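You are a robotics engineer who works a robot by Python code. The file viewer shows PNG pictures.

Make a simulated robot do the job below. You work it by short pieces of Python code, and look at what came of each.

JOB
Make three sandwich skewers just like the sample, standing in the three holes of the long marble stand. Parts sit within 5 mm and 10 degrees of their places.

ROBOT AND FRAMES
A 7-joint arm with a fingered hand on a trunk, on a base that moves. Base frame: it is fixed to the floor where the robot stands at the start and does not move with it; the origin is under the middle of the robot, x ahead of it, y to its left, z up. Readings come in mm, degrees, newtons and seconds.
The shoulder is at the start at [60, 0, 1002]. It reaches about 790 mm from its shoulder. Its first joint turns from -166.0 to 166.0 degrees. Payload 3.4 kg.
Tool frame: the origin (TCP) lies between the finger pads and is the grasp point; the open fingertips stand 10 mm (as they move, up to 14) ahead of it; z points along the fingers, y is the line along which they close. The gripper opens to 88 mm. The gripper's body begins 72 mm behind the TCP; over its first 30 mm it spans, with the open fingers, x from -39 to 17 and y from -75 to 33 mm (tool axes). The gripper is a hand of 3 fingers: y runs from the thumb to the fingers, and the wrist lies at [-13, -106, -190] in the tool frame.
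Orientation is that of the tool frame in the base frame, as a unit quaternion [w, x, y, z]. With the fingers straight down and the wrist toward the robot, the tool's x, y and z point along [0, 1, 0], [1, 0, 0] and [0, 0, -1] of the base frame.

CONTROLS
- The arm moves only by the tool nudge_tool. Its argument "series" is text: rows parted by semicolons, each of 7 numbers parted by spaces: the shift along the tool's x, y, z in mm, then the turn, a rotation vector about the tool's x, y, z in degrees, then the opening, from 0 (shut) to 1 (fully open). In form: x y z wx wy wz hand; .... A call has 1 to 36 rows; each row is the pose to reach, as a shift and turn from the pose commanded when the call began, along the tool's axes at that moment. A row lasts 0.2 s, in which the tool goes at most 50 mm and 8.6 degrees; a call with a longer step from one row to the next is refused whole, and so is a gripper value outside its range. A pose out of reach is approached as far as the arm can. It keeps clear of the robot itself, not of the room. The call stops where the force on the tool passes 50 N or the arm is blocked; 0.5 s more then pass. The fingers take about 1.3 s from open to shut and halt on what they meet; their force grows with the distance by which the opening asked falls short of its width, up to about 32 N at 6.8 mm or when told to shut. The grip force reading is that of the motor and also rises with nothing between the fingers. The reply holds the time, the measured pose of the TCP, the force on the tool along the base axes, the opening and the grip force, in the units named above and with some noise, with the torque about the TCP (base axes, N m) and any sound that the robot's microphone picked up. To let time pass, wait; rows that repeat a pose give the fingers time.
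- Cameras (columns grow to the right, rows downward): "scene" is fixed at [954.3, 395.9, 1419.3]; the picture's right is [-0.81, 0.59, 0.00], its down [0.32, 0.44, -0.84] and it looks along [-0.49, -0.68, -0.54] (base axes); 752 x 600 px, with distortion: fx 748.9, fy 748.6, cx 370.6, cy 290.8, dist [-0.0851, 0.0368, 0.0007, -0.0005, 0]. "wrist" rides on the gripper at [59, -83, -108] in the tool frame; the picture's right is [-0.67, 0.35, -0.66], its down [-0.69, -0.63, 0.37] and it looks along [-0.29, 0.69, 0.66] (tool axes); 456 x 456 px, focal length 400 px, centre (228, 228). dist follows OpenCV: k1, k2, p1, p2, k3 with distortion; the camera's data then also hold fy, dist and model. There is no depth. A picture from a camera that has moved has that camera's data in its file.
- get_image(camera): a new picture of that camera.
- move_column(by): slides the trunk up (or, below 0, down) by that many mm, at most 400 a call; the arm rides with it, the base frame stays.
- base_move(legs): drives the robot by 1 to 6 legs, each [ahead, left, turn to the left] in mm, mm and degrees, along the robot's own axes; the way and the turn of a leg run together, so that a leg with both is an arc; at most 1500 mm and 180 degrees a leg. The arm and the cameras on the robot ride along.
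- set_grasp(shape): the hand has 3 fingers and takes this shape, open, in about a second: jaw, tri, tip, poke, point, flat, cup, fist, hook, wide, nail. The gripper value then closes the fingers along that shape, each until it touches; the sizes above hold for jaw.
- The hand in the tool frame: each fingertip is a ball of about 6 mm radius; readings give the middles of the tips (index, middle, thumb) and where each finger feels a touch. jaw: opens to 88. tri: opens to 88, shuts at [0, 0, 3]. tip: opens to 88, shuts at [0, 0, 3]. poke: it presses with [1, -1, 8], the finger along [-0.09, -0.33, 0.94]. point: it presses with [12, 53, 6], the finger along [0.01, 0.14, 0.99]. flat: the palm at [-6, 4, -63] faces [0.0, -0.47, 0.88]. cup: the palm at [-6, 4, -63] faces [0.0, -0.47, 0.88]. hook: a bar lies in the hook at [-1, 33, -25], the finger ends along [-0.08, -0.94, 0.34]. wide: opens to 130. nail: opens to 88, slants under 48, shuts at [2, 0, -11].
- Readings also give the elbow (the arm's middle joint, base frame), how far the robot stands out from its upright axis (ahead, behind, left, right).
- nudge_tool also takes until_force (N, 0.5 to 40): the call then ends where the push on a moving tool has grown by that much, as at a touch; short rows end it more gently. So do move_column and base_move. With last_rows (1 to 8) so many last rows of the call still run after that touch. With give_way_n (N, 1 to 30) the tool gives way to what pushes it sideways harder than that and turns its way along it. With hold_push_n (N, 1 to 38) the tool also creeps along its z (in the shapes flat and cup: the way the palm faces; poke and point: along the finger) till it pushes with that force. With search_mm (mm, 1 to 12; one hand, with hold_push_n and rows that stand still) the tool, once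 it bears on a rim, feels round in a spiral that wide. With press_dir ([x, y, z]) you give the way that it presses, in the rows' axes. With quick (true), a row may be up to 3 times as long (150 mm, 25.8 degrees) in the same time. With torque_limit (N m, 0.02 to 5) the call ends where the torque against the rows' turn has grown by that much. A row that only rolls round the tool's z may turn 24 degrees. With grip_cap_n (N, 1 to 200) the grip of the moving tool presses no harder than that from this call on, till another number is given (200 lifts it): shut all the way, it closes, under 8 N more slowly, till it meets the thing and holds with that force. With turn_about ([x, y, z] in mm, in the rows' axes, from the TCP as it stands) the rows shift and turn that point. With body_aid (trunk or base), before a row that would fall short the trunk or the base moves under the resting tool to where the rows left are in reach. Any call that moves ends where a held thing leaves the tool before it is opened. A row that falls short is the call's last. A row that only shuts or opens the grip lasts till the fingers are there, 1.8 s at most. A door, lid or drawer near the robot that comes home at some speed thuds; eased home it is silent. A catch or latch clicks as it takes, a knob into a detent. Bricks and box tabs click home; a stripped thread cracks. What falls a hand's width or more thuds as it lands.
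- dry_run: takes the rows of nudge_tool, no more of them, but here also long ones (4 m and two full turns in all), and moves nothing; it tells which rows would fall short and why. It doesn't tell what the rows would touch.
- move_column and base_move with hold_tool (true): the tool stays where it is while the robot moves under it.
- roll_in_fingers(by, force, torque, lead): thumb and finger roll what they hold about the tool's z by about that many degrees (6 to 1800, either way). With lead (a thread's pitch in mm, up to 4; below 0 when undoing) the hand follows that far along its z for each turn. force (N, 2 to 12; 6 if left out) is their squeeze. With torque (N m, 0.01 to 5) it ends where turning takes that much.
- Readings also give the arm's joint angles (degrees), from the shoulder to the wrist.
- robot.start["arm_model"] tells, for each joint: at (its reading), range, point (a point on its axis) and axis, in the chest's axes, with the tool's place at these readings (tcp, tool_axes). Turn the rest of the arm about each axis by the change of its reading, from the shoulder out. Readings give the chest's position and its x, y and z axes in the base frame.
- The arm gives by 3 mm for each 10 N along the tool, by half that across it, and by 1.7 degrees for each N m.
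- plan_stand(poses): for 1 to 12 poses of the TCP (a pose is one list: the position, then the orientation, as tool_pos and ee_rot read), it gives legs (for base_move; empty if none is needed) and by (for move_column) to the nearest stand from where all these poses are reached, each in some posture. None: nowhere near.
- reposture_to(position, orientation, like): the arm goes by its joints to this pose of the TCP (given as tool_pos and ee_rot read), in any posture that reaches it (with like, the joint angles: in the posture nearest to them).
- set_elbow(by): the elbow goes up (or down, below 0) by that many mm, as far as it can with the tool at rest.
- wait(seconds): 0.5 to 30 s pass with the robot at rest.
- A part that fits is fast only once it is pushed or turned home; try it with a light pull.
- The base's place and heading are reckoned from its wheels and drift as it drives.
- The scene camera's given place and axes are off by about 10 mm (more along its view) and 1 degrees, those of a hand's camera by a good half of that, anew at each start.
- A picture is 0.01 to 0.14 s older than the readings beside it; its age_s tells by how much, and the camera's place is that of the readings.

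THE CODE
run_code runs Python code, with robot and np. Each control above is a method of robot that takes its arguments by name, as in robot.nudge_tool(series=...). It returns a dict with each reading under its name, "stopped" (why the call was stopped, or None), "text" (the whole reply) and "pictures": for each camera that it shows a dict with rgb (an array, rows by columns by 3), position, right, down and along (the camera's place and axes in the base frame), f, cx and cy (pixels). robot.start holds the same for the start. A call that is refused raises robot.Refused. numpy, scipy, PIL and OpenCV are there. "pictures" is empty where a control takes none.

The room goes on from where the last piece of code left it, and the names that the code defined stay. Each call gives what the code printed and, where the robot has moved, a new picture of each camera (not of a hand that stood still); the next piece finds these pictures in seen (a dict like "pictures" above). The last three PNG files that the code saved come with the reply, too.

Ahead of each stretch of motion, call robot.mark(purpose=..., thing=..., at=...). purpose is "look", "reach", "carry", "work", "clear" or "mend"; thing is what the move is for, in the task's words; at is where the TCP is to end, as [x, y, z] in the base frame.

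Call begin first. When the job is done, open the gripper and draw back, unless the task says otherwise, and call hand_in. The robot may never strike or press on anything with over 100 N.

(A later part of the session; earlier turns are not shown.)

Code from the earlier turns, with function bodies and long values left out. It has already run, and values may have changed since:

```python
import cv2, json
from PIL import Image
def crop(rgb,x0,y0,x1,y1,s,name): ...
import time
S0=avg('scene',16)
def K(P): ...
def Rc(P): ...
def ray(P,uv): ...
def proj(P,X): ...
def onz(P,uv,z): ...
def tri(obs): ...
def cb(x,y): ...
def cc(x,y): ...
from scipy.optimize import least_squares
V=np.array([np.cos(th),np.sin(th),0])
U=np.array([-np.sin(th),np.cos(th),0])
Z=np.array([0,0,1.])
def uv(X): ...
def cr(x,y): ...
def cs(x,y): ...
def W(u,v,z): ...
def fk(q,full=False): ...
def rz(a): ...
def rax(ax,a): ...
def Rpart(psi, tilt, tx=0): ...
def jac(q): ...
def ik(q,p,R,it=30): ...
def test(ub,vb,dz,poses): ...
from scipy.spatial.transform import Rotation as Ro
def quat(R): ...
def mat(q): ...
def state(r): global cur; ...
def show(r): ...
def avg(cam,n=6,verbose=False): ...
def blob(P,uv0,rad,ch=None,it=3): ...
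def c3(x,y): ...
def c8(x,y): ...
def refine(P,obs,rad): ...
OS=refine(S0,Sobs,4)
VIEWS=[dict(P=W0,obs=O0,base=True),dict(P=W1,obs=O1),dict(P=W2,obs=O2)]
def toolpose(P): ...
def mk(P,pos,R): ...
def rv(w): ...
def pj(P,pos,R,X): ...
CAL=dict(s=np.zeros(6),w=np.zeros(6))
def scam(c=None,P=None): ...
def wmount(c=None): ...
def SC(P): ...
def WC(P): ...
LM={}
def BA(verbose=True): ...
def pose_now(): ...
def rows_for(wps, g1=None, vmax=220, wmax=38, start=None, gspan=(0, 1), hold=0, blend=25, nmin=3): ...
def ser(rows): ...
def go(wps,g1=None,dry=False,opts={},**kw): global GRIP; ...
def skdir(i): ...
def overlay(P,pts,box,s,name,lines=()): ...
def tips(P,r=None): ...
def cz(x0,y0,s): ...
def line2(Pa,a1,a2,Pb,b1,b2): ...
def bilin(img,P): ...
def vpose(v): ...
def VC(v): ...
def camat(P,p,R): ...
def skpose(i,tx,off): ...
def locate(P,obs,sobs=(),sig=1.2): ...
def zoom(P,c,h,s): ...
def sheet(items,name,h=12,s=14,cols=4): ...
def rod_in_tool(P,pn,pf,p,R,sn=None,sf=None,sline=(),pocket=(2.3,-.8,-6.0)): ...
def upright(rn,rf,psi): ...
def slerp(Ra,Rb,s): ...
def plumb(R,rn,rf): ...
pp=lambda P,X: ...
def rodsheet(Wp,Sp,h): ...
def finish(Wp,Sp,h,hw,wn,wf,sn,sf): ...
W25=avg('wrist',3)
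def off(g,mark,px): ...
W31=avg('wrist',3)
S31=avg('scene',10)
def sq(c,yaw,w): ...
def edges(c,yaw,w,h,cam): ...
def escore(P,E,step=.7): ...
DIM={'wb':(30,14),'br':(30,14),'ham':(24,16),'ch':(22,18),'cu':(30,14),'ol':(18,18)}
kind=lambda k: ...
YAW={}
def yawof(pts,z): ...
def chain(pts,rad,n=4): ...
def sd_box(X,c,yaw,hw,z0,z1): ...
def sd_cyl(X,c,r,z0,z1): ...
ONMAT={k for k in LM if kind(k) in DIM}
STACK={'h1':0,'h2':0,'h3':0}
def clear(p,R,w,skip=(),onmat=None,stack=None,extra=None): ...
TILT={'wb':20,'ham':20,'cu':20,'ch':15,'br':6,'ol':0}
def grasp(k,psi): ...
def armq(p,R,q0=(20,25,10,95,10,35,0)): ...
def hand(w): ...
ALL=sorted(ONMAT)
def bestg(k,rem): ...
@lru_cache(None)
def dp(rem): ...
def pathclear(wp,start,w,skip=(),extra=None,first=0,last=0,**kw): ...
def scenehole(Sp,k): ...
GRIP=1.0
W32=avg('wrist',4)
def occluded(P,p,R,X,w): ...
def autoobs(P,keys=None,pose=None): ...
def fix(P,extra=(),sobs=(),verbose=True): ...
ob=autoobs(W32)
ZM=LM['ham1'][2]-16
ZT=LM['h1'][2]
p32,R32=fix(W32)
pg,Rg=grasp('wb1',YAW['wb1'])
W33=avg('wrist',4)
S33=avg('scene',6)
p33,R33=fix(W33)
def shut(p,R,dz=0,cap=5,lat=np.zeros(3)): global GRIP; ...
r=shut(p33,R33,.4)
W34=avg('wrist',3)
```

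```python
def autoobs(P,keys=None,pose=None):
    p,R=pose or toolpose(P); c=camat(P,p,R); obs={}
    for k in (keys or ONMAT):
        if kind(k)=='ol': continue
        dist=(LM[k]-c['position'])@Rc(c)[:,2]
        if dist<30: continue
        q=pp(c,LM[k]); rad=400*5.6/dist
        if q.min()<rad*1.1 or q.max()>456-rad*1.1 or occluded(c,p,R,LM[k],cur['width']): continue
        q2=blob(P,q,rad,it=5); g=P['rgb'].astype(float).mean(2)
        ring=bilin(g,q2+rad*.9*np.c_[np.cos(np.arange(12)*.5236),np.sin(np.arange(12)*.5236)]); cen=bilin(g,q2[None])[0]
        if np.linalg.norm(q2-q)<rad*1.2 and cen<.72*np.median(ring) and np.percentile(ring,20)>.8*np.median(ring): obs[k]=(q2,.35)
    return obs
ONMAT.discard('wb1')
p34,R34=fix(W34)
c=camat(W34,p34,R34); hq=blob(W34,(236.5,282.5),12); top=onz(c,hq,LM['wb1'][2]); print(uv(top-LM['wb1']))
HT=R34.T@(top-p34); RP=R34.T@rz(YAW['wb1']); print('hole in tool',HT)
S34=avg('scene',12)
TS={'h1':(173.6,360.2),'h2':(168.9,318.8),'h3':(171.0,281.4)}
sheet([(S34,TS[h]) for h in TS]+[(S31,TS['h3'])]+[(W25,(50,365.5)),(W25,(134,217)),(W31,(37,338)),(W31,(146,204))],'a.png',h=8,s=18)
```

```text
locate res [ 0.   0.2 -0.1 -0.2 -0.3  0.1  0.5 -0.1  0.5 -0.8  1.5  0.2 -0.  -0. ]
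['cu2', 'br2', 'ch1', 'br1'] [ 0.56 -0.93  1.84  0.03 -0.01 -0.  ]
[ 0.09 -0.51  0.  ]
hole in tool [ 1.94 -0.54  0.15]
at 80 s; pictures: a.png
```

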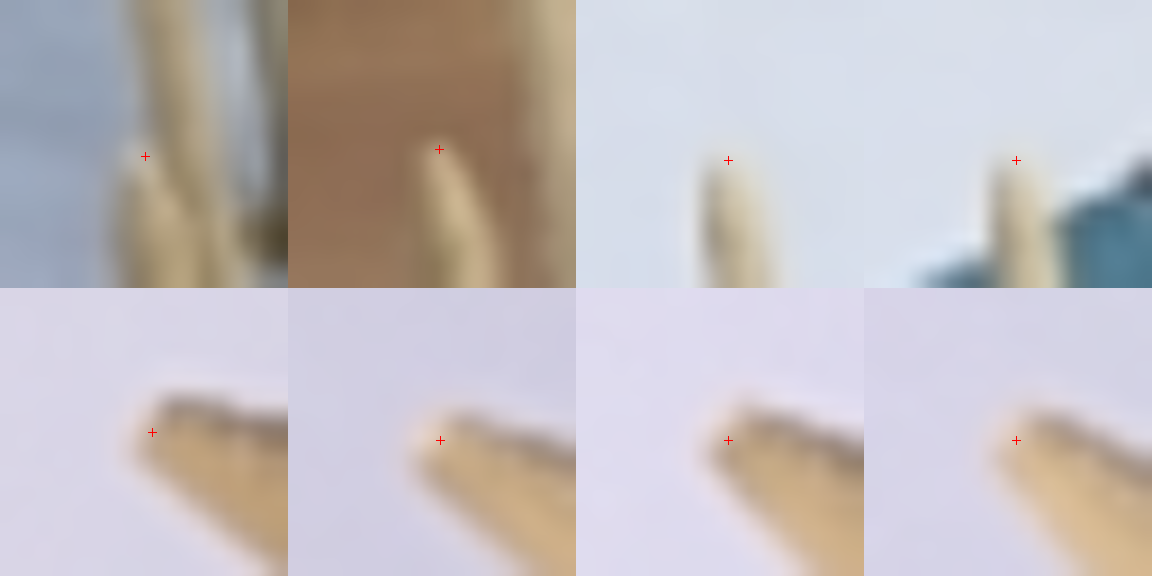

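```python
TS={'h1':np.array((173.3,360.0)),'h2':np.array((168.9,319.0)),'h3':np.array((170.8,281.4))}
s0=SC(S0)
sheet([(W25,(402,358)),(W31,(382,380.5))],'b.png',h=16,s=12,cols=2)
q,Q,d=locate(W25,[('h2',np.array((402,358.)),.8)]); cA=camat(W25,q,Q); q,Q,d=locate(W31,[('h3',np.array((382,380.5)),.8)]); cB=camat(W31,q,Q)
for h,ob in[('h1',[(cA,(50,365.5))]),('h2',[(cA,(134,217))]),('h2',[(cB,(37,338))]),('h3',[(cB,(146,204))])]:
    X,e=tri([(s0,TS[h])]+ob); print(h,uv(X-LM[h]),np.round(e,2),uv(onz(s0,TS[h],ZT+120)-LM[h]))
```

```text
locate res [-0.1 -0.2  0.5 -0.3  0.6 -0.1 -0.1  0. ]
locate res [ 0.2 -0.2 -0.2 -1.2 -0.1 -0.2  0.   0. ]
h1 [ -0.13  -3.4  119.25] [0.14 0.14] [  0.67  -3.41 120.  ]
h2 [  3.15   0.26 119.16] [0.15 0.15] [  4.14   0.2  120.  ]
h2 [  3.42   0.22 119.41] [0.11 0.11] [  4.14   0.2  120.  ]
h3 [  2.56  -2.25 119.27] [0.09 0.09] [  3.97  -2.36 120.01]
at 80 s; pictures: b.png
```

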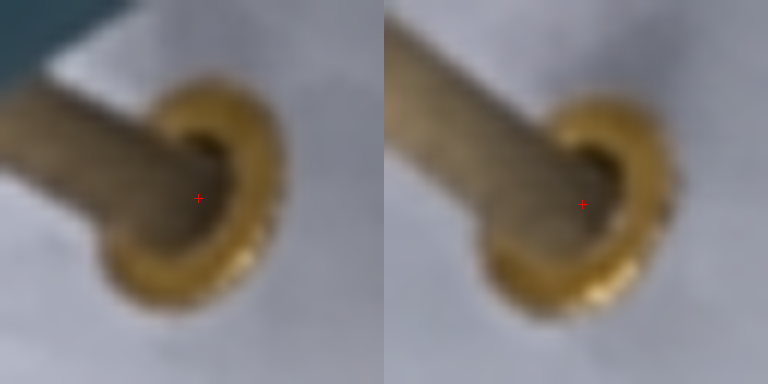

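```python
HTIP=119.3
def tip_of(h): return onz(s0,TS[h],ZT+HTIP)
def partspheres(g,HT,RP):
    w,h=DIM[g]; up=RP@Z
    return np.array([np.r_[HT-up*h/2+RP@(U*a+V*b)*(w/2-h/2+1),h/2+1] for a in(-1,1) for b in(-1,1)])
def place_R(g,RP,psi_now,h=None):
    # tool orientation that sets the part level at the sample's turn, nearest the wanted hand heading
    want={'wb':.3,'ham':17.3,'ch':51.3,'br':68.3}.get(g)
    c=[rz(y)@RP.T for y in ([want+90*j for j in range(-3,3)] if want is not None else np.arange(-180,180,1.))]
    Rn=Rpart(psi_now,TILT[g]); return min(c,key=lambda R:np.linalg.norm(Ro.from_matrix(R@Rn.T).as_rotvec()))
def carry_wp(p0,R0,g,h,Rh,gap=8,mid=None):
    ph=tip_of(h)+(gap+DIM[g][1])*Z-Rh@HT
    m=p0+(ph-p0)*.45; m=m-V*max(0,m@V-(ph@V-70)); m[2]=ph[2]+2
    if mid is not None: m=m+mid
    return [(p0+32*Z,R0),(m,slerp(R0,Rh,.7)),(ph-22*V+5*Z,slerp(R0,Rh,.95)),(ph,Rh)]
Rh=place_R('wb',RP,0); wp=carry_wp(p34,R34,'wb','h3',Rh); kw=dict(vmax=190,wmax=42,blend=18)
pc=pathclear(wp,(p34,R34),32,extra=partspheres('wb',HT,RP),**kw); print(pc)
assert min(a for a,b in pc[1:])>4
robot.mark(purpose='carry',thing='pale bread',at=list(LM['h3']+14*Z-Rh@HT))
r=go(wp,start=(p34,R34),hold=1,**kw); print(r['fingertips'],r.get('touch'))
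W35=avg('wrist',4); S35=avg('scene',8); p35,R35=toolpose(W35)
def pviz(Wp,Sp,p,R,g,h):
    T=p+R@HT; w,hh=DIM[g]; c=camat(Wp,p,R)
    Q=np.array([T+R@RP@(U*a+V*b)*w/2 for a,b in[(1,1),(1,-1),(-1,-1),(-1,1),(1,1)]])
    pts=[T]+[tip_of(x) for x in TS]+[LM[x] for x in TS]
    overlay(c,pts,(0,0,456,456),2,'a.png',[Q]); q=pp(s0,T)
    overlay(SC(Sp),pts,(q[0]-45,q[1]-40,q[0]+45,q[1]+50),9,'b.png',[Q]); return q
pviz(W35,S35,p35,R35,'wb','h3')
```

```text
[(20.1, 'stand'), (27.9, 'stand'), (37.8, 'h3'), (28.0, 'h3'), (24.2, 'h3'), (24.6, 'h3'), (13.0, 'h3'), (7.8, 'h3'), (7.3, 'h3')]
stopped None t 82.6 uvz [ -9.4 776.  998.8] F [-0.5, 0.0, -0.8] w 27.5 gf 5.1 q [23.3, 29.5, 18.9, 60.7, 14.7, 56.5, -7.1]
   err [-0.5  1.9 -1.1] [ 0.1   0.22 -0.11] n 10
[[4.8, 19.0, 3.5], [-8.5, 19.9, 3.2], [-0.1, -21.1, 2.5]] [[4.9, 15.5, 4.0], [-9.5, 15.0, 2.8], [0.0, -17.8, 3.1]]
at 83 s; pictures: scene, wrist, a.png, b.png
```

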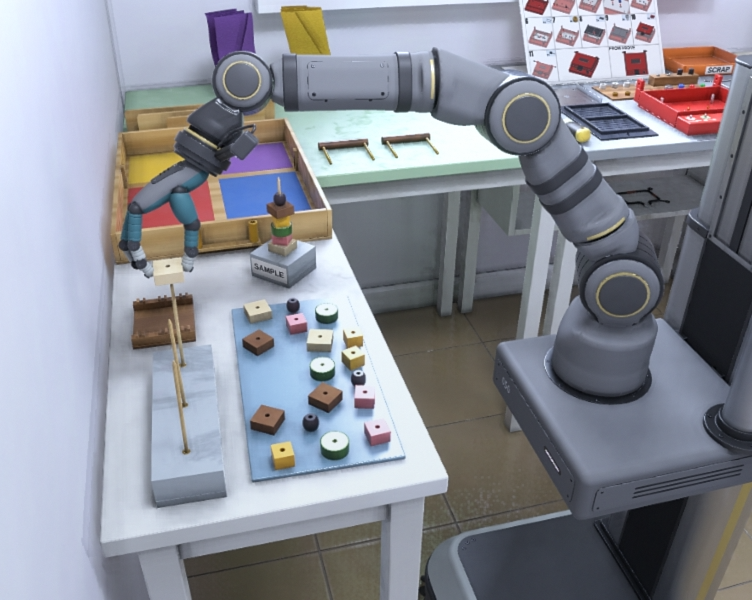

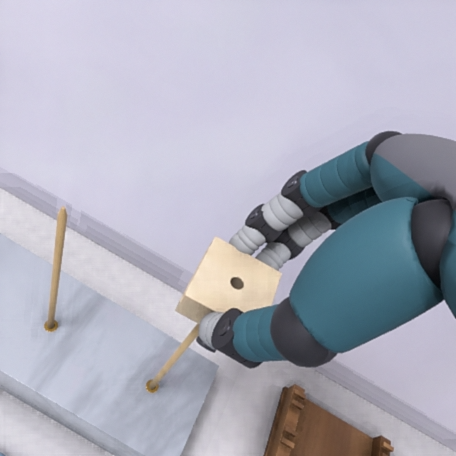

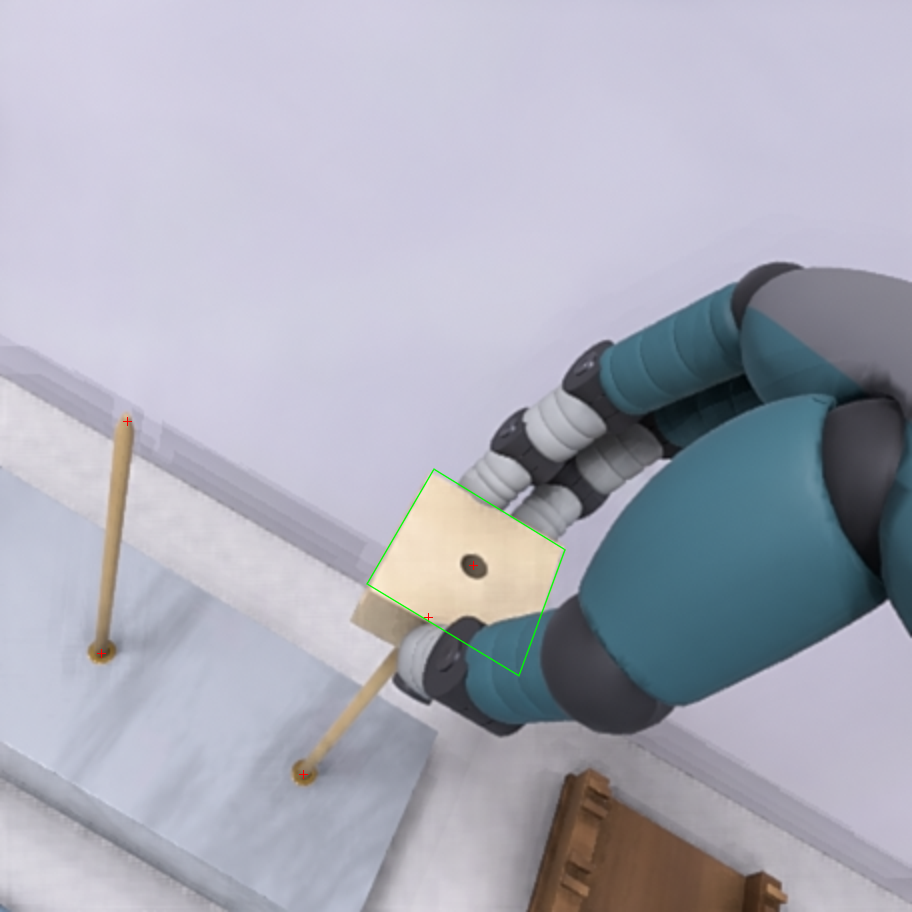

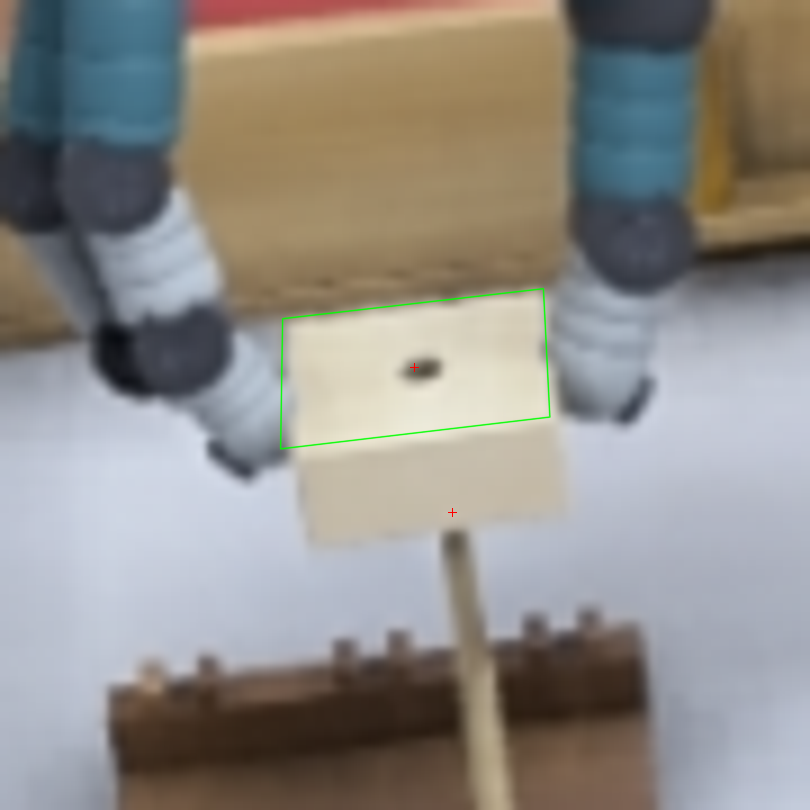

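```python
def rodpts(P,c,p,R,h,tip,g=None):
    # centre-line points and tip of skewer h in wrist picture P
    f=P['rgb'].astype(np.float32); Y=(f[...,0]-f[...,2])/(f.mean(2)+20)
    base=LM[h]; out=[]; H=hand(cur['width']+4)[:-10]
    if g: H=np.vstack([H,partspheres(g,HT,RP)+[0,0,0,2]])
    C=p+H[:,:3]@R.T
    def free(X):
        d=X-c['position']; L=np.linalg.norm(d); d=d/L; t=(C-c['position'])@d
        return not np.any((np.linalg.norm(C-c['position']-t[:,None]*d,axis=1)<H[:,3]+3)&(t>15)&(t<L))
    for z in np.arange(STACK[h]+8,110,5.):
        X=base+(tip-base)*z/HTIP; dist=(X-c['position'])@Rc(c)[:,2]
        if dist<40 or not free(X): continue
        q=pp(c,X); t=pp(c,X+(tip-base)/HTIP)-q; t/=np.linalg.norm(t); n=np.array([-t[1],t[0]]); rr=400*2.2/dist; hw=rr+7
        if q.min()<hw or q.max()>455-hw: continue
        s=np.arange(-hw,hw,.25); pr=np.mean([bilin(Y,q+k*t+s[:,None]*n) for k in(-1.5,0,1.5)],0)
        bl,br=pr[:6].mean(),pr[-6:].mean()
        if max(bl,br)>.08 or pr.max()<.18: continue
        lo=max(bl,br); m=pr>lo+.4*(np.percentile(pr,90)-lo); i=np.flatnonzero(m)
        if len(i)<3 or i[-1]-i[0]+1>len(i)+1 or abs((s[i[-1]]-s[i[0]])/2-rr)>.35*rr+.5: continue
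        out.append(q+n*(s[i[0]]+s[i[-1]])/2)
    tp=None; dist=(tip-c['position'])@Rc(c)[:,2]
    if len(out)>=3 and dist>40 and free(tip) and 12<pp(c,tip).min() and pp(c,tip).max()<444:
        A=np.array(out); m=A.mean(0); t=np.linalg.svd(A-m)[2][0]; q=pp(c,tip); t=t*np.sign((q-m)@t); q=m+t*((q-m)@t)
        s=np.arange(-14,11,.25); pr=bilin(Y,q+s[:,None]*t); lo=pr[-8:].mean()
        if lo<.08 and pr[:16].mean()>.15:
            i=np.flatnonzero(pr>lo+.3*(pr[:16].mean()-lo))[-1]; tp=q+t*(s[i]-400*.45/dist)
    return np.array(out),tp
def hover(Wp,Sp,g,h,scene=True,sh=None,verbose=True,wh=None):
    global HT
    p,R=toolpose(Wp); p=(p+np.array(cur['tool_pos']))/2; a,B=wmount(); sp,sR=scam(); c=camat(Wp,p,R)
    T0={x:tip_of(x) for x in TS}; L={x:rodpts(Wp,c,p,R,x,T0[x],g) for x in TS}
    wh=blob(Wp,pj(Wp,a,B,HT)[0],12,it=5) if wh is None else np.array(wh)
    if scene and sh is None: sh=blob(Sp,pp(s0,p+R@HT),3.8,it=6)
    hs=list(TS)
    def res(x):
        q=p+x[:3]; Q=rv(x[3:6])@R; t=HT+x[6:9]; o=[x[:3]/1.2,x[3:6]/.15,x[6:9]/.6,(pj(Wp,a,B,t)[0]-wh)/.4]
        if sh is not None: o.append((pj(S0,sp,sR,q+Q@t)[0]-sh)/.25)
        for i,k in enumerate(hs):
            T=T0[k]+x[9+3*i:12+3*i]; o+=[(pj(S0,sp,sR,T)[0]-TS[k])/[.25,.4],[x[11+3*i]/.3]]; pts,tp=L[k]
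            e=pj(Wp,q+Q@a,Q@B,np.array([LM[k]+(T-LM[k])*[.1,.1,0],T]))
            if len(pts):
                d=(e[1]-e[0])/np.linalg.norm(e[1]-e[0]); o.append(((pts-e[0])@np.array([-d[1],d[0]]))/(.35*np.sqrt(len(pts))))
            if tp is not None: o.append((e[1]-tp)/.9)
        return np.concatenate(o)
    s=least_squares(res,np.zeros(18),loss='soft_l1',f_scale=1.5); x=s.x; q=p+x[:3]; Q=rv(x[3:6])@R; dHT=x[6:9]; ht=HT+dHT
    i=hs.index(h); T=T0[h]+x[9+3*i:12+3*i]; up=Q@RP@Z; bot=q+Q@ht-up*DIM[g][1]
    Cv=np.linalg.inv(s.jac.T@s.jac); J=np.zeros((3,18)); J[:,:3]=np.eye(3); J[:,6:9]=Q; J[:,9+3*i:12+3*i]=-np.eye(3); M=np.array([U,V,Z]); sd=np.sqrt(np.diag(M@J@Cv@J.T@M.T))
    print('rods',{k:(len(v[0]),v[1] is not None) for k,v in L.items()},'maxres',np.abs(s.fun).max().round(1),'dpose',uv(x[:3]),'dHT',dHT)
    print('bottom hole - tip',uv(bot-T),'sd',sd,'lean',uv(T-LM[h])[:2],'tilt',np.degrees(uv(up)[:2]))
    if verbose:
        w,hh=DIM[g]; c=camat(Wp,q,Q); Tt=q+Q@ht
        Qd=[np.array([Tt+Q@RP@(U*a_+V*b_)*w/2 for a_,b_ in[(1,1),(1,-1),(-1,-1),(-1,1),(1,1)]])] if g not in('cu','ol') else [np.array([Tt+Q@RP@(U*np.cos(t)+V*np.sin(t))*(w/2 if g=='cu' else 5) for t in np.linspace(0,6.284,30)])]
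        pts=[Tt]+[T0[k]+x[9+3*j:12+3*j] for j,k in enumerate(hs)]
        im=overlay(c,pts,(0,0,456,456),2,None,Qd)
        for k in hs:
            for z in L[k][0]: cv2.circle(im,tuple(int(round(v*2+.5)) for v in z),1,(0,0,255),-1)
        u_=pp(s0,Tt); im2=overlay(SC(Sp),pts,(int(u_[0])-30,int(u_[1])-30,int(u_[0])+30,int(u_[1])+46),12,None,Qd)
        Image.fromarray(np.hstack([im,im2])).save('a.png')
    return q,Q,ht,T
p35,R35,ht,T=hover(W35,S35,'wb','h3')
```

```text
rods {'h1': (0, False), 'h2': (21, True), 'h3': (14, False)} maxres 0.6 dpose [-0.06 -0.19  0.09] dHT [-0.11 -0.21 -0.12]
bottom hole - tip [-0.58  0.97  6.13] sd [0.5  0.37 0.44] lean [ 2.39 -2.28] tilt [-0.02  0.23]
at 83 s; pictures: a.png
```

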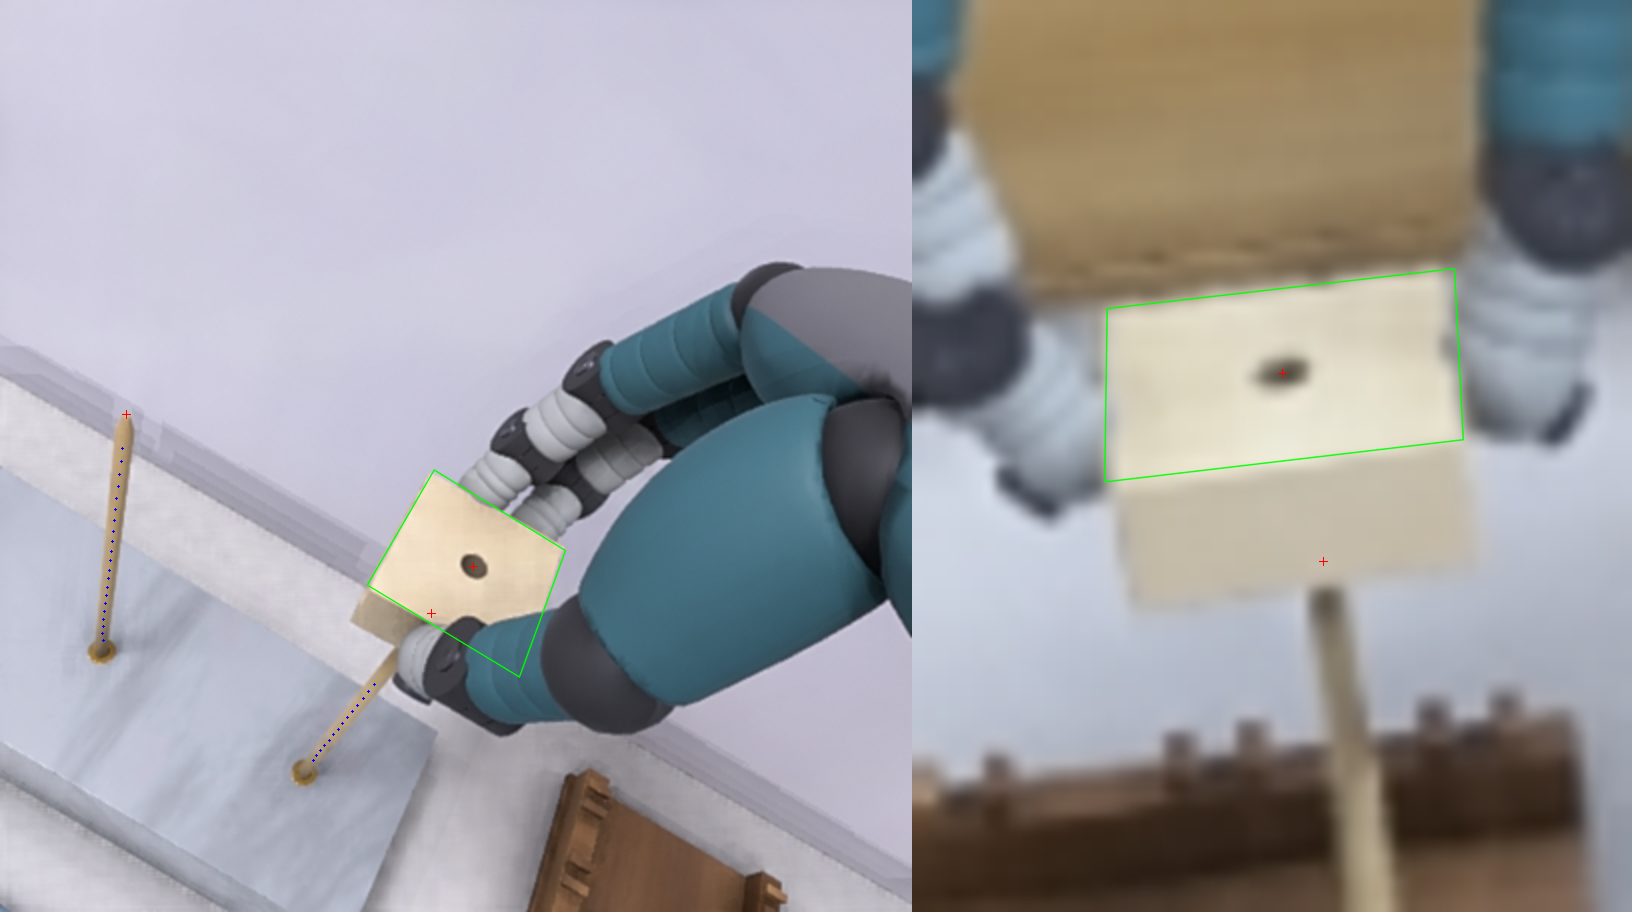

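```python
def thread1(p,R,ht,T,g,h,uf=2.0):
    up=R@RP@Z; hh=DIM[g][1]; bot=p+R@ht-up*hh; lean=(T-LM[h])*[1,1,0]; aim=T-.12*lean
    a=p+aim+2*Z-bot; b=p+aim-(hh+4)*Z-.12*lean-bot
    r=go([(a,R),(b,R)],start=(p,R),vmax=24,blend=1,opts=dict(until_force=uf)); print(r['fingertips'],r.get('touch')); return b
pb=thread1(p35,R35,ht,T,'wb','h3')
W36=avg('wrist',3); S36=avg('scene',5)
def duo(Wp,Sp,X,name='a.png',box=(140,190,340,390)):
    q=pp(s0,X); a=overlay(WC(Wp),[],box,4,None); b=overlay(SC(Sp),[],(int(q[0])-40,int(q[1])-45,int(q[0])+40,int(q[1])+35),10,None)
    Image.fromarray(np.hstack([a,b])).save(name)
duo(W36,S36,pb)
```

```text
stopped None t 84.4 uvz [ -7.8 775.2 976.4] F [0.8, 0.1, 0.3] w 27.5 gf 5.2 q [24.2, 28.7, 19.4, 66.1, 15.9, 52.1, -9.1]
   err [ 2.1 -0.7  0.8] [ 0.16 -0.05  0.01] n 8
[[4.8, 19.0, 3.5], [-8.5, 19.9, 3.2], [1.1, -21.1, 2.7]] [[4.5, 14.7, 4.4], [-9.3, 15.0, 3.1], [1.3, -17.2, 3.1]]
at 84 s; pictures: scene, wrist, a.png
```

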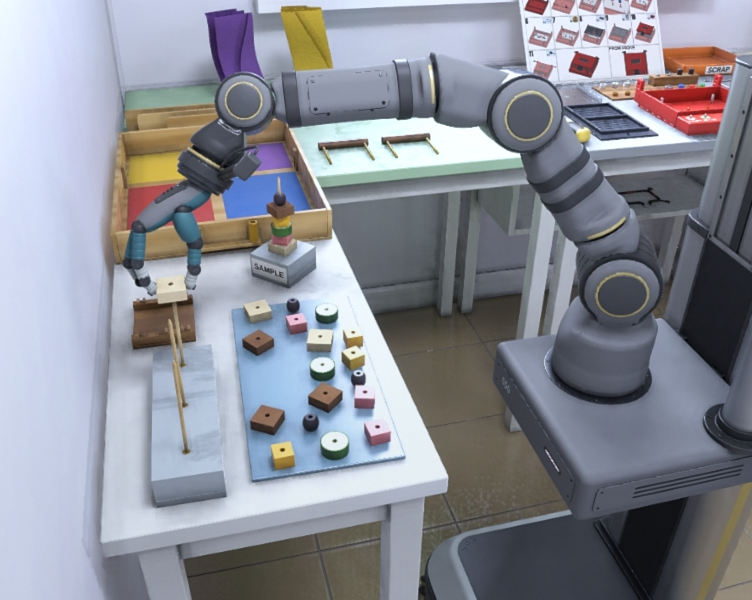

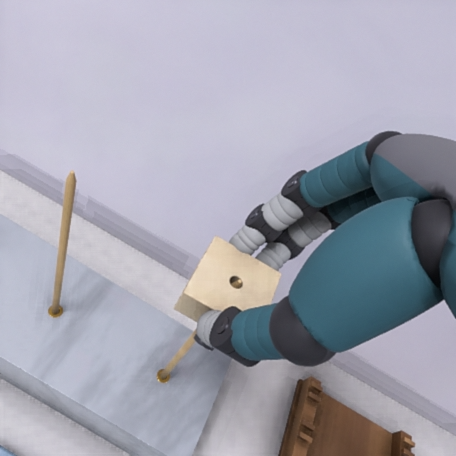

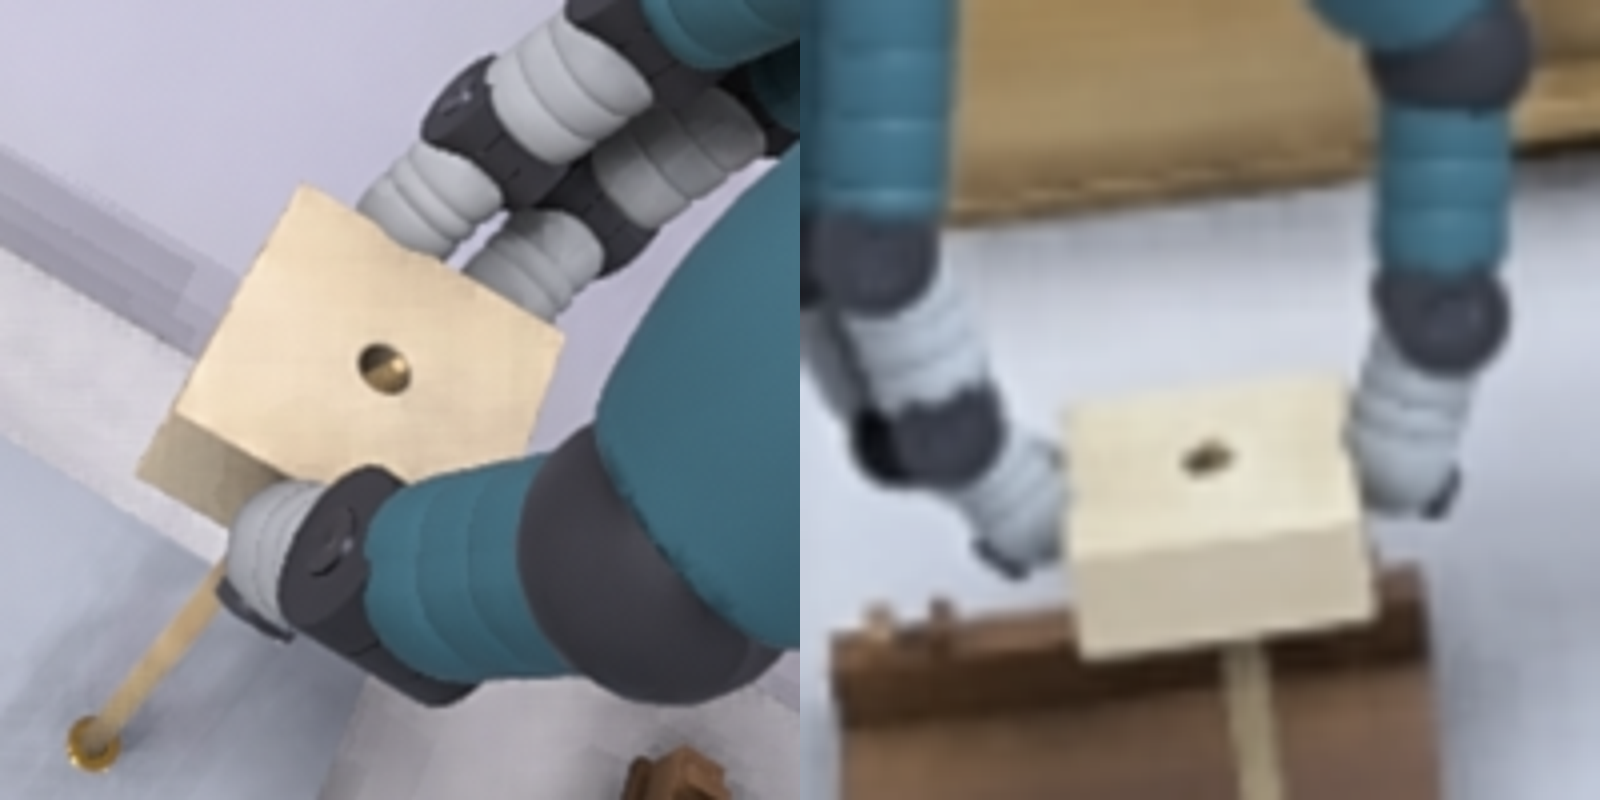

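```python
def slide(pb,R,ht,g,h,uf=None,stop=1.0,vmax=60):
    up=R@RP@Z; hh=DIM[g][1]; seat=LM[h]+(STACK[h]+stop)*Z-(R@ht-up*hh)
    m=seat.copy(); m[2]=max(pb[2]-35,(seat[2]+pb[2])/2)
    r=go([(m,R),(seat,R)],start=(pb,R),vmax=vmax,blend=5,opts=dict(until_force=uf) if uf else {}); print(r['fingertips'],r.get('touch')); return seat
ps=slide(pb,R35,ht,'wb','h3',uf=2.5,vmax=24,stop=.5)
W37=avg('wrist',3); S37=avg('scene',5)
duo(W37,S37,ps+30*Z,box=(150,130,380,330))
```

```text
stopped None t 89.4 uvz [ -8.9 777.  875.4] F [-0.1, 0.7, -0.1] w 27.2 gf 5.0 q [27.2, 32.3, 21.6, 80.2, 19.8, 36.3, -17.9]
   err [1.2 0.1 1.2] [ 0.11 -0.11  0.02] n 24
[[4.8, 19.0, 3.5], [-8.5, 19.9, 3.2], [-0.5, -20.7, 3.1]] [[4.5, 15.0, 3.5], [-8.6, 16.4, 2.8], [-0.9, -17.1, 2.4]]
at 89 s; pictures: scene, wrist, a.png
```

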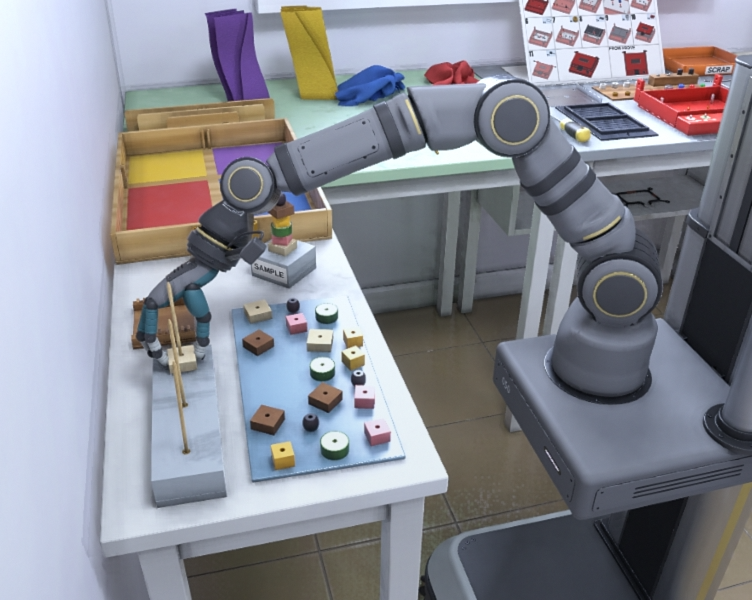

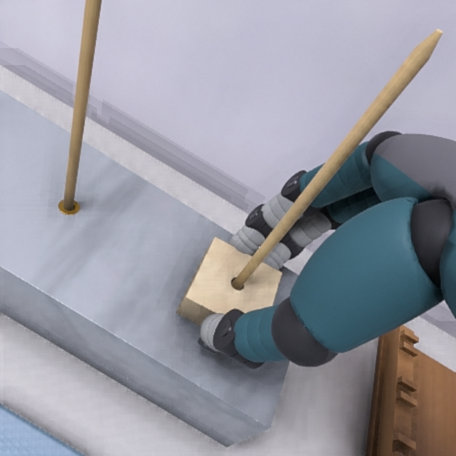

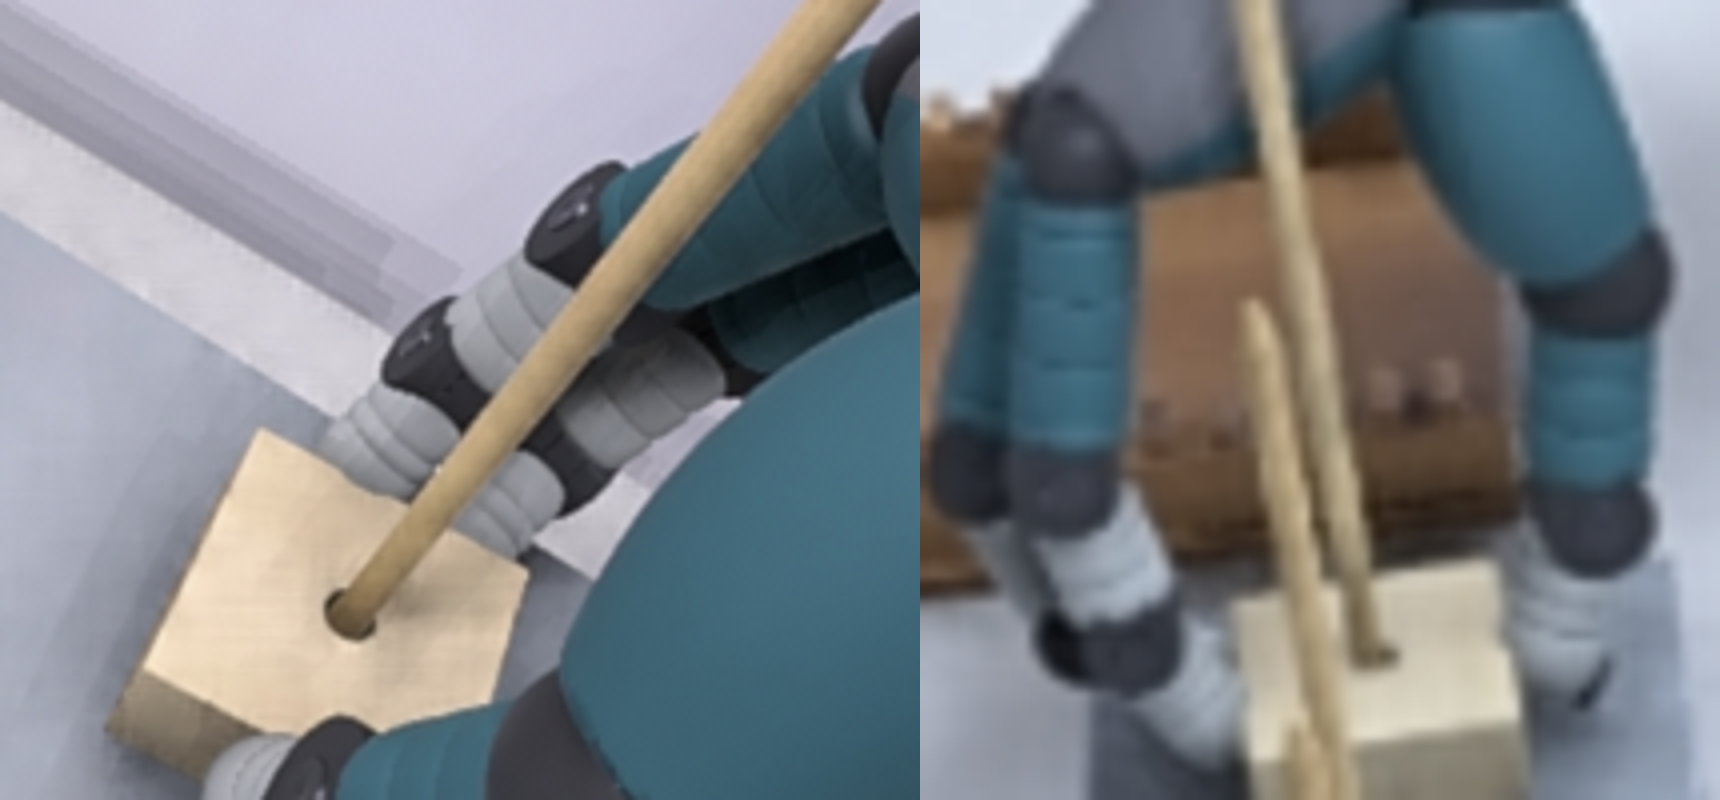

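```python
def release(g,h,p,R):
    global GRIP
    robot.mark(purpose='clear',thing=NAME[g],at=list(p+30*Z-30*R[:,0]))
    w=(DIM[g][0]+9)/88
    r=state(robot.nudge_tool(series=ser([[0,0,0,0,0,0,w]]))); GRIP=w; STACK[h]+=DIM[g][1]; show(r); print(r['fingertips'],r.get('touch'))
NAME={'wb':'pale bread','ham':'ham','cu':'cucumber','ch':'cheese','br':'brown bread','ol':'olive'}
def gpsi(k,psi): return YAW[k]+90*round((psi-YAW[k])/90) if k in YAW else psi
KW=dict(vmax=190,wmax=42,blend=16)
def ownclear(p,R,w,h,top):
    H=hand(w); X=p+H[:,:3]@R.T
    return (sd_cyl(X,LM[h],5,ZT,ZT+120)-H[:,3]).min()
def plan_next(p0,R0,h,k,psi,w0):
    pg,Rg=grasp(k,gpsi(k,psi)); w=DIM[kind(k)][0]+9; hv=pg+(DIM[kind(k)][1]+3)*Z
    xh=R0[:,0]*[1,1,0]; xh/=np.linalg.norm(xh); best=None; oth={x:s for x,s in STACK.items() if x!=h}
    for up,out in[(18,28),(35,28),(55,24),(80,20),(110,10)]:
        if p0[2]+up>ZT+145 and up>18: continue
        E=p0+up*Z-out*xh
        for mz in(0,35,70):
            for mv in(0,-35):
              for f in(.35,.6):
                M=(E+hv)/2+mv*V; M[2]=max(E[2],hv[2]+30)+mz
                wp=[(E,R0),(M,slerp(R0,Rg,f)),(hv+22*Z,slerp(R0,Rg,.97)),(hv,Rg)]
                rows=rows_for(wp,start=(p0,R0),**KW); A=np.vstack([np.zeros(6),rows[:,:6]]); cs_=[]
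                L=np.linalg.norm(np.diff(A[:,:3],axis=0),axis=1).sum()
                if best and len(rows)+L/60>best[0]: continue
                for i in range(len(rows)):
                    for x in((A[i]+A[i+1])/2,A[i+1]):
                        p,R=p0+R0@x[:3],R0@rv(x[3:]); d=np.linalg.norm(x[:3]); de=np.linalg.norm(p-hv); ww=max(w0,w) if de>40 else w
                        c,nm=clear(p,R,ww,stack=oth,skip=('stand',) if d<20 else (k,) if de<15 else ())
                        need=min(18,8+d/6,6+de/4)+(15 if nm=='sample' and de>30 else 0)
                        c2=ownclear(p,R,ww if d>40 else w0,h,STACK[h]) if d<45 else clear(p,R,ww,onmat=(),stack={h:STACK[h]},skip=('stand','sample','wall'))[0]
                        cs_+=[(c-need,nm),(c2-min(12,5+d/10),h)]
                m=min(cs_); cost=len(rows)+L/60+max(0,-m[0])*3
                if not best or cost<best[0]: best=(cost,wp,m,(up,out,mz,mv,f),len(rows))
    print('plan',best[2:]); return best[1],pg,Rg,best[2][0]
def to_pick(p0,R0,h,k,psi):
    global PG,RGp,KC
    wp,PG,RGp,m=plan_next(p0,R0,h,k,psi,GRIP*88); KC=k
    assert m>-2
    t=robot.dry_run(series=ser(rows_for(wp,start=(p0,R0),**KW)))['text']; assert 'every row is in reach' in t,t
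    robot.mark(purpose='reach',thing=NAME[kind(k)],at=list(PG))
    w=(DIM[kind(k)][0]+9)/88
    if abs(w-GRIP)*88<3.2: w=GRIP
    r=go(wp,w,start=(p0,R0),gspan=(.55,.6),hold=1,**KW); print('elbow',uv(r['elbow']).round(0),'chest',r['chest position'])
def pickview(Wp,Sp,p,R):
    im=overlay(camat(Wp,p,R),[LM[k] for k in ONMAT],(0,0,456,456),2,None)
    z=np.vstack([zoom(Sp,TS[h],8,19) for h in TS]); Image.fromarray(np.hstack([im,z])).save('a.png')
release('wb','h3',ps,R35)
t0=time.time(); to_pick(ps,R35,'h3','wb3',-79); print(time.time()-t0)
Wk=avg('wrist',4); Sk=avg('scene',10); pk_,Rk=fix(Wk); print('off',uv(pk_-PG)); pickview(Wk,Sk,pk_,Rk)
```

```text
stopped None t 90.6 uvz [ -8.9 777.1 875.7] F [-0.6, 0.5, 0.5] w 39.3 gf 0.1 q [27.2, 32.3, 21.6, 80.2, 19.8, 36.3, -17.9]
[[5.3, 25.4, 4.3], [-8.4, 25.7, 2.9], [0.6, -26.7, 2.8]] None
plan ((np.float64(1.634241122765383), 'stand'), (18, 28, 0, 0, 0.6), 14)
stopped None t 93.8 uvz [-144.8  668.3  857.7] F [1.2, -0.2, 0.7] w 39.5 gf 0.1 q [-15.6, 12.7, -28.0, 111.5, -42.6, 33.7, 108.0]
   err [ 1.5 -1.4  0.6] [ 0.15 -0.25  0.22] n 15
elbow [  11.  302. 1170.] chest [143.4, -55.7, 921.5]
6.586550712585449
locate res [-0.  -0.1  0.5 -0.7  0.3 -0.  -0.  -0. ]
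['wb3'] [ 0.55 -0.8   0.36 -0.   -0.   -0.  ]
off [ 0.97 -0.63 17.99]
at 94 s; pictures: scene, wrist, a.png
```

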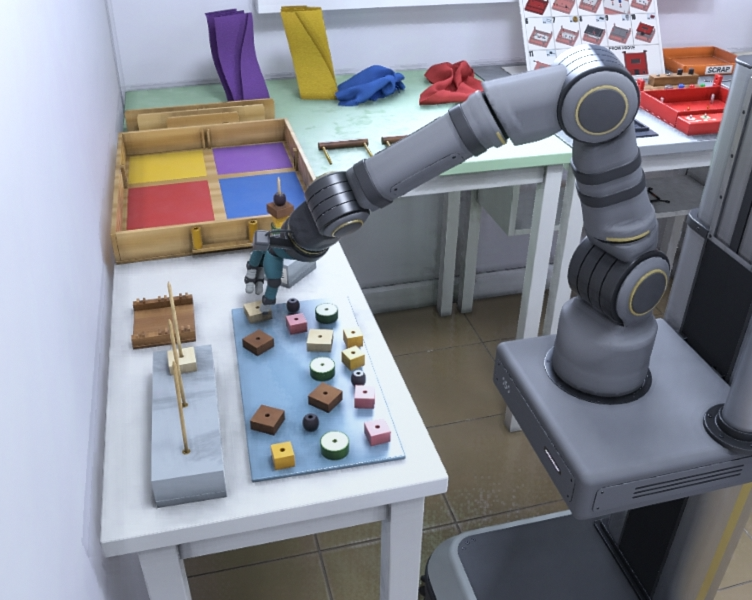

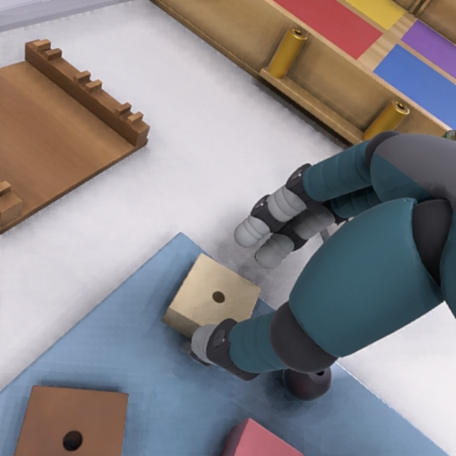

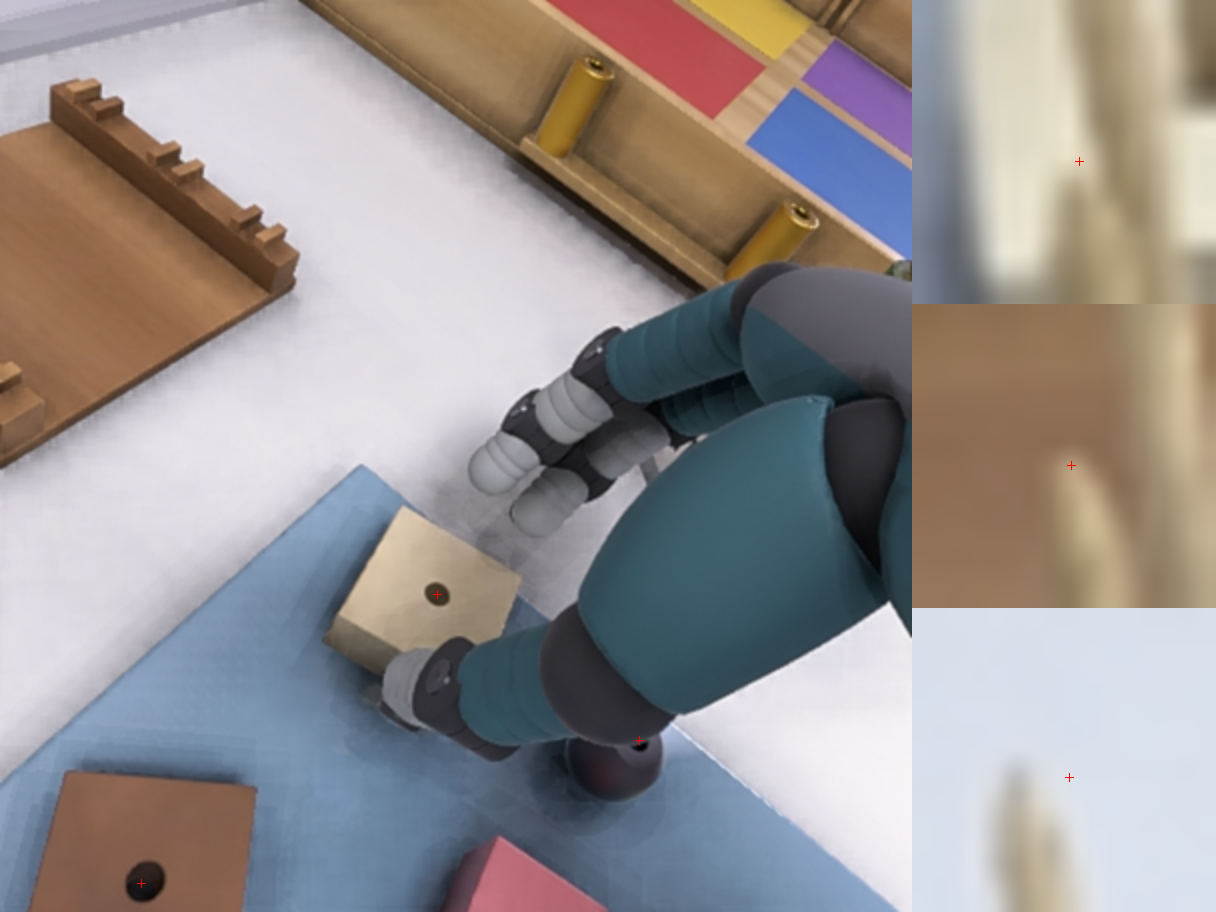

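```python
TS['h3']=np.array((168.2,280.9))
def autoobs(P,keys=None,pose=None):
    p,R=pose or toolpose(P); c=camat(P,p,R); obs={}
    for k in (keys or ONMAT):
        if kind(k)=='ol': continue
        dist=(LM[k]-c['position'])@Rc(c)[:,2]
        if dist<30: continue
        q=pp(c,LM[k]); rad=400*5.3/dist; m=max(10,rad*.75)
        if q.min()<m or q.max()>455-m or occluded(c,p,R,LM[k],cur['width']): continue
        q2=blob(P,q,rad,it=6); g=P['rgb'].astype(float).mean(2)
        ring=bilin(g,q2+rad*.9*np.c_[np.cos(np.arange(12)*.5236),np.sin(np.arange(12)*.5236)]); cen=bilin(g,q2[None])[0]
        if np.linalg.norm(q2-q)<rad*1.2 and cen<.72*np.median(ring) and np.percentile(ring,20)>.8*np.median(ring) and m<q2.min() and q2.max()<455-m: obs[k]=(q2,.35)
    return obs
def fix(P,extra=(),sobs=(),tp=True):
    obs=autoobs(P); o=[(k,v[0],v[1]) for k,v in obs.items()]+list(extra)
    p,R=toolpose(P); p=(p+np.array(cur['tool_pos']))/2; a,B=wmount(); sp,sR=scam()
    def res(d):
        q=p+d[:3]; Q=rv(d[3:])@R
        return np.concatenate([(pj(P,q+Q@a,Q@B,LM[k] if isinstance(k,str) else k)[0]-px)/s for k,px,s in o]+[(pj(S0,sp,sR,q+Q@np.array(X))[0]-px)/s for X,px,s in sobs]+[d/[1,1,1,.15,.15,.15]])
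    s=least_squares(res,np.zeros(6),loss='soft_l1',f_scale=1.5); d=s.x; print('fix',list(obs),uv(d[:3]),'maxres',np.abs(s.fun).max().round(1)); return p+d[:3],rv(d[3:])@R
def take(p,R,k,cap=5,dz=.6):
    global HT,RP,Wg,Sg,pG,RG_
    g=kind(k); tgt=PG+dz*Z; mid=tgt.copy(); mid[2]=max(p[2]-4,tgt[2]+5)
    rows=rows_for([(mid,RGp),(tgt,RGp)],start=(p,R),vmax=40,blend=3); last=rows[-1].copy(); cl=last.copy(); cl[6]=0
    r=state(robot.nudge_tool(series=ser(np.vstack([rows,last,cl,cl,cl])),grip_cap_n=cap)); globals()['GRIP']=0; show(r); print(r['fingertips'],r.get('touch'))
    ONMAT.discard(k); Wg=avg('wrist',3); Sg=avg('scene',4)
    a,B=wmount(); q,Q=toolpose(Wg); wh=blob(Wg,pp(camat(Wg,tgt,RGp),LM[k]),12 if g!='ol' else 9,it=6)
    pG,RG_=fix(Wg,extra=[(LM[k],wh,2.5)]); top=onz(camat(Wg,pG,RG_),wh,LM[k][2])
    HT=RG_.T@(top-pG); RP=RG_.T@rz(YAW.get(k,0)); print('off',uv(pG-PG),'part moved',uv(top-LM[k]),'HT',HT)
    w=DIM[g][0]; L=[np.vstack([sq(top,YAW[k],w),sq(top,YAW[k],w)[:1]])] if k in YAW else [np.array([top+(U*np.cos(t)+V*np.sin(t))*(w/2 if g=='cu' else 5) for t in np.linspace(0,6.284,30)])]
    overlay(camat(Wg,pG,RG_),[top],(150,200,330,370),4,'a.png',L)
pk_,Rk=fix(Wk); print('off',uv(pk_-PG))
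take(pk_,Rk,'wb3')
```

```text
fix ['br3', 'wb3'] [0.48 1.18 0.89] maxres 1.3
off [ 1.59 -0.57 18.84]
stopped None t 96.3 uvz [-147.9  670.8  837.9] F [-2.1, -2.3, 2.7] w 31.1 gf 5.2 q [-16.0, 15.4, -28.7, 112.2, -44.1, 31.3, 111.2]
[[5.0, 19.6, 3.0], [-9.6, 24.9, 3.4], [-0.6, -19.1, 2.1]] [[5.0, 16.2, 3.1], [-10.8, 23.8, 9.7], [0.4, -15.7, 1.9]]
fix [] [ 0.57  0.58 -0.45] maxres 0.9
off [-1.13  1.03 -1.46] part moved [-0.9  -0.57  0.  ] HT [ 2.41 -0.53 -2.25]
at 96 s; pictures: scene, wrist, a.png
```

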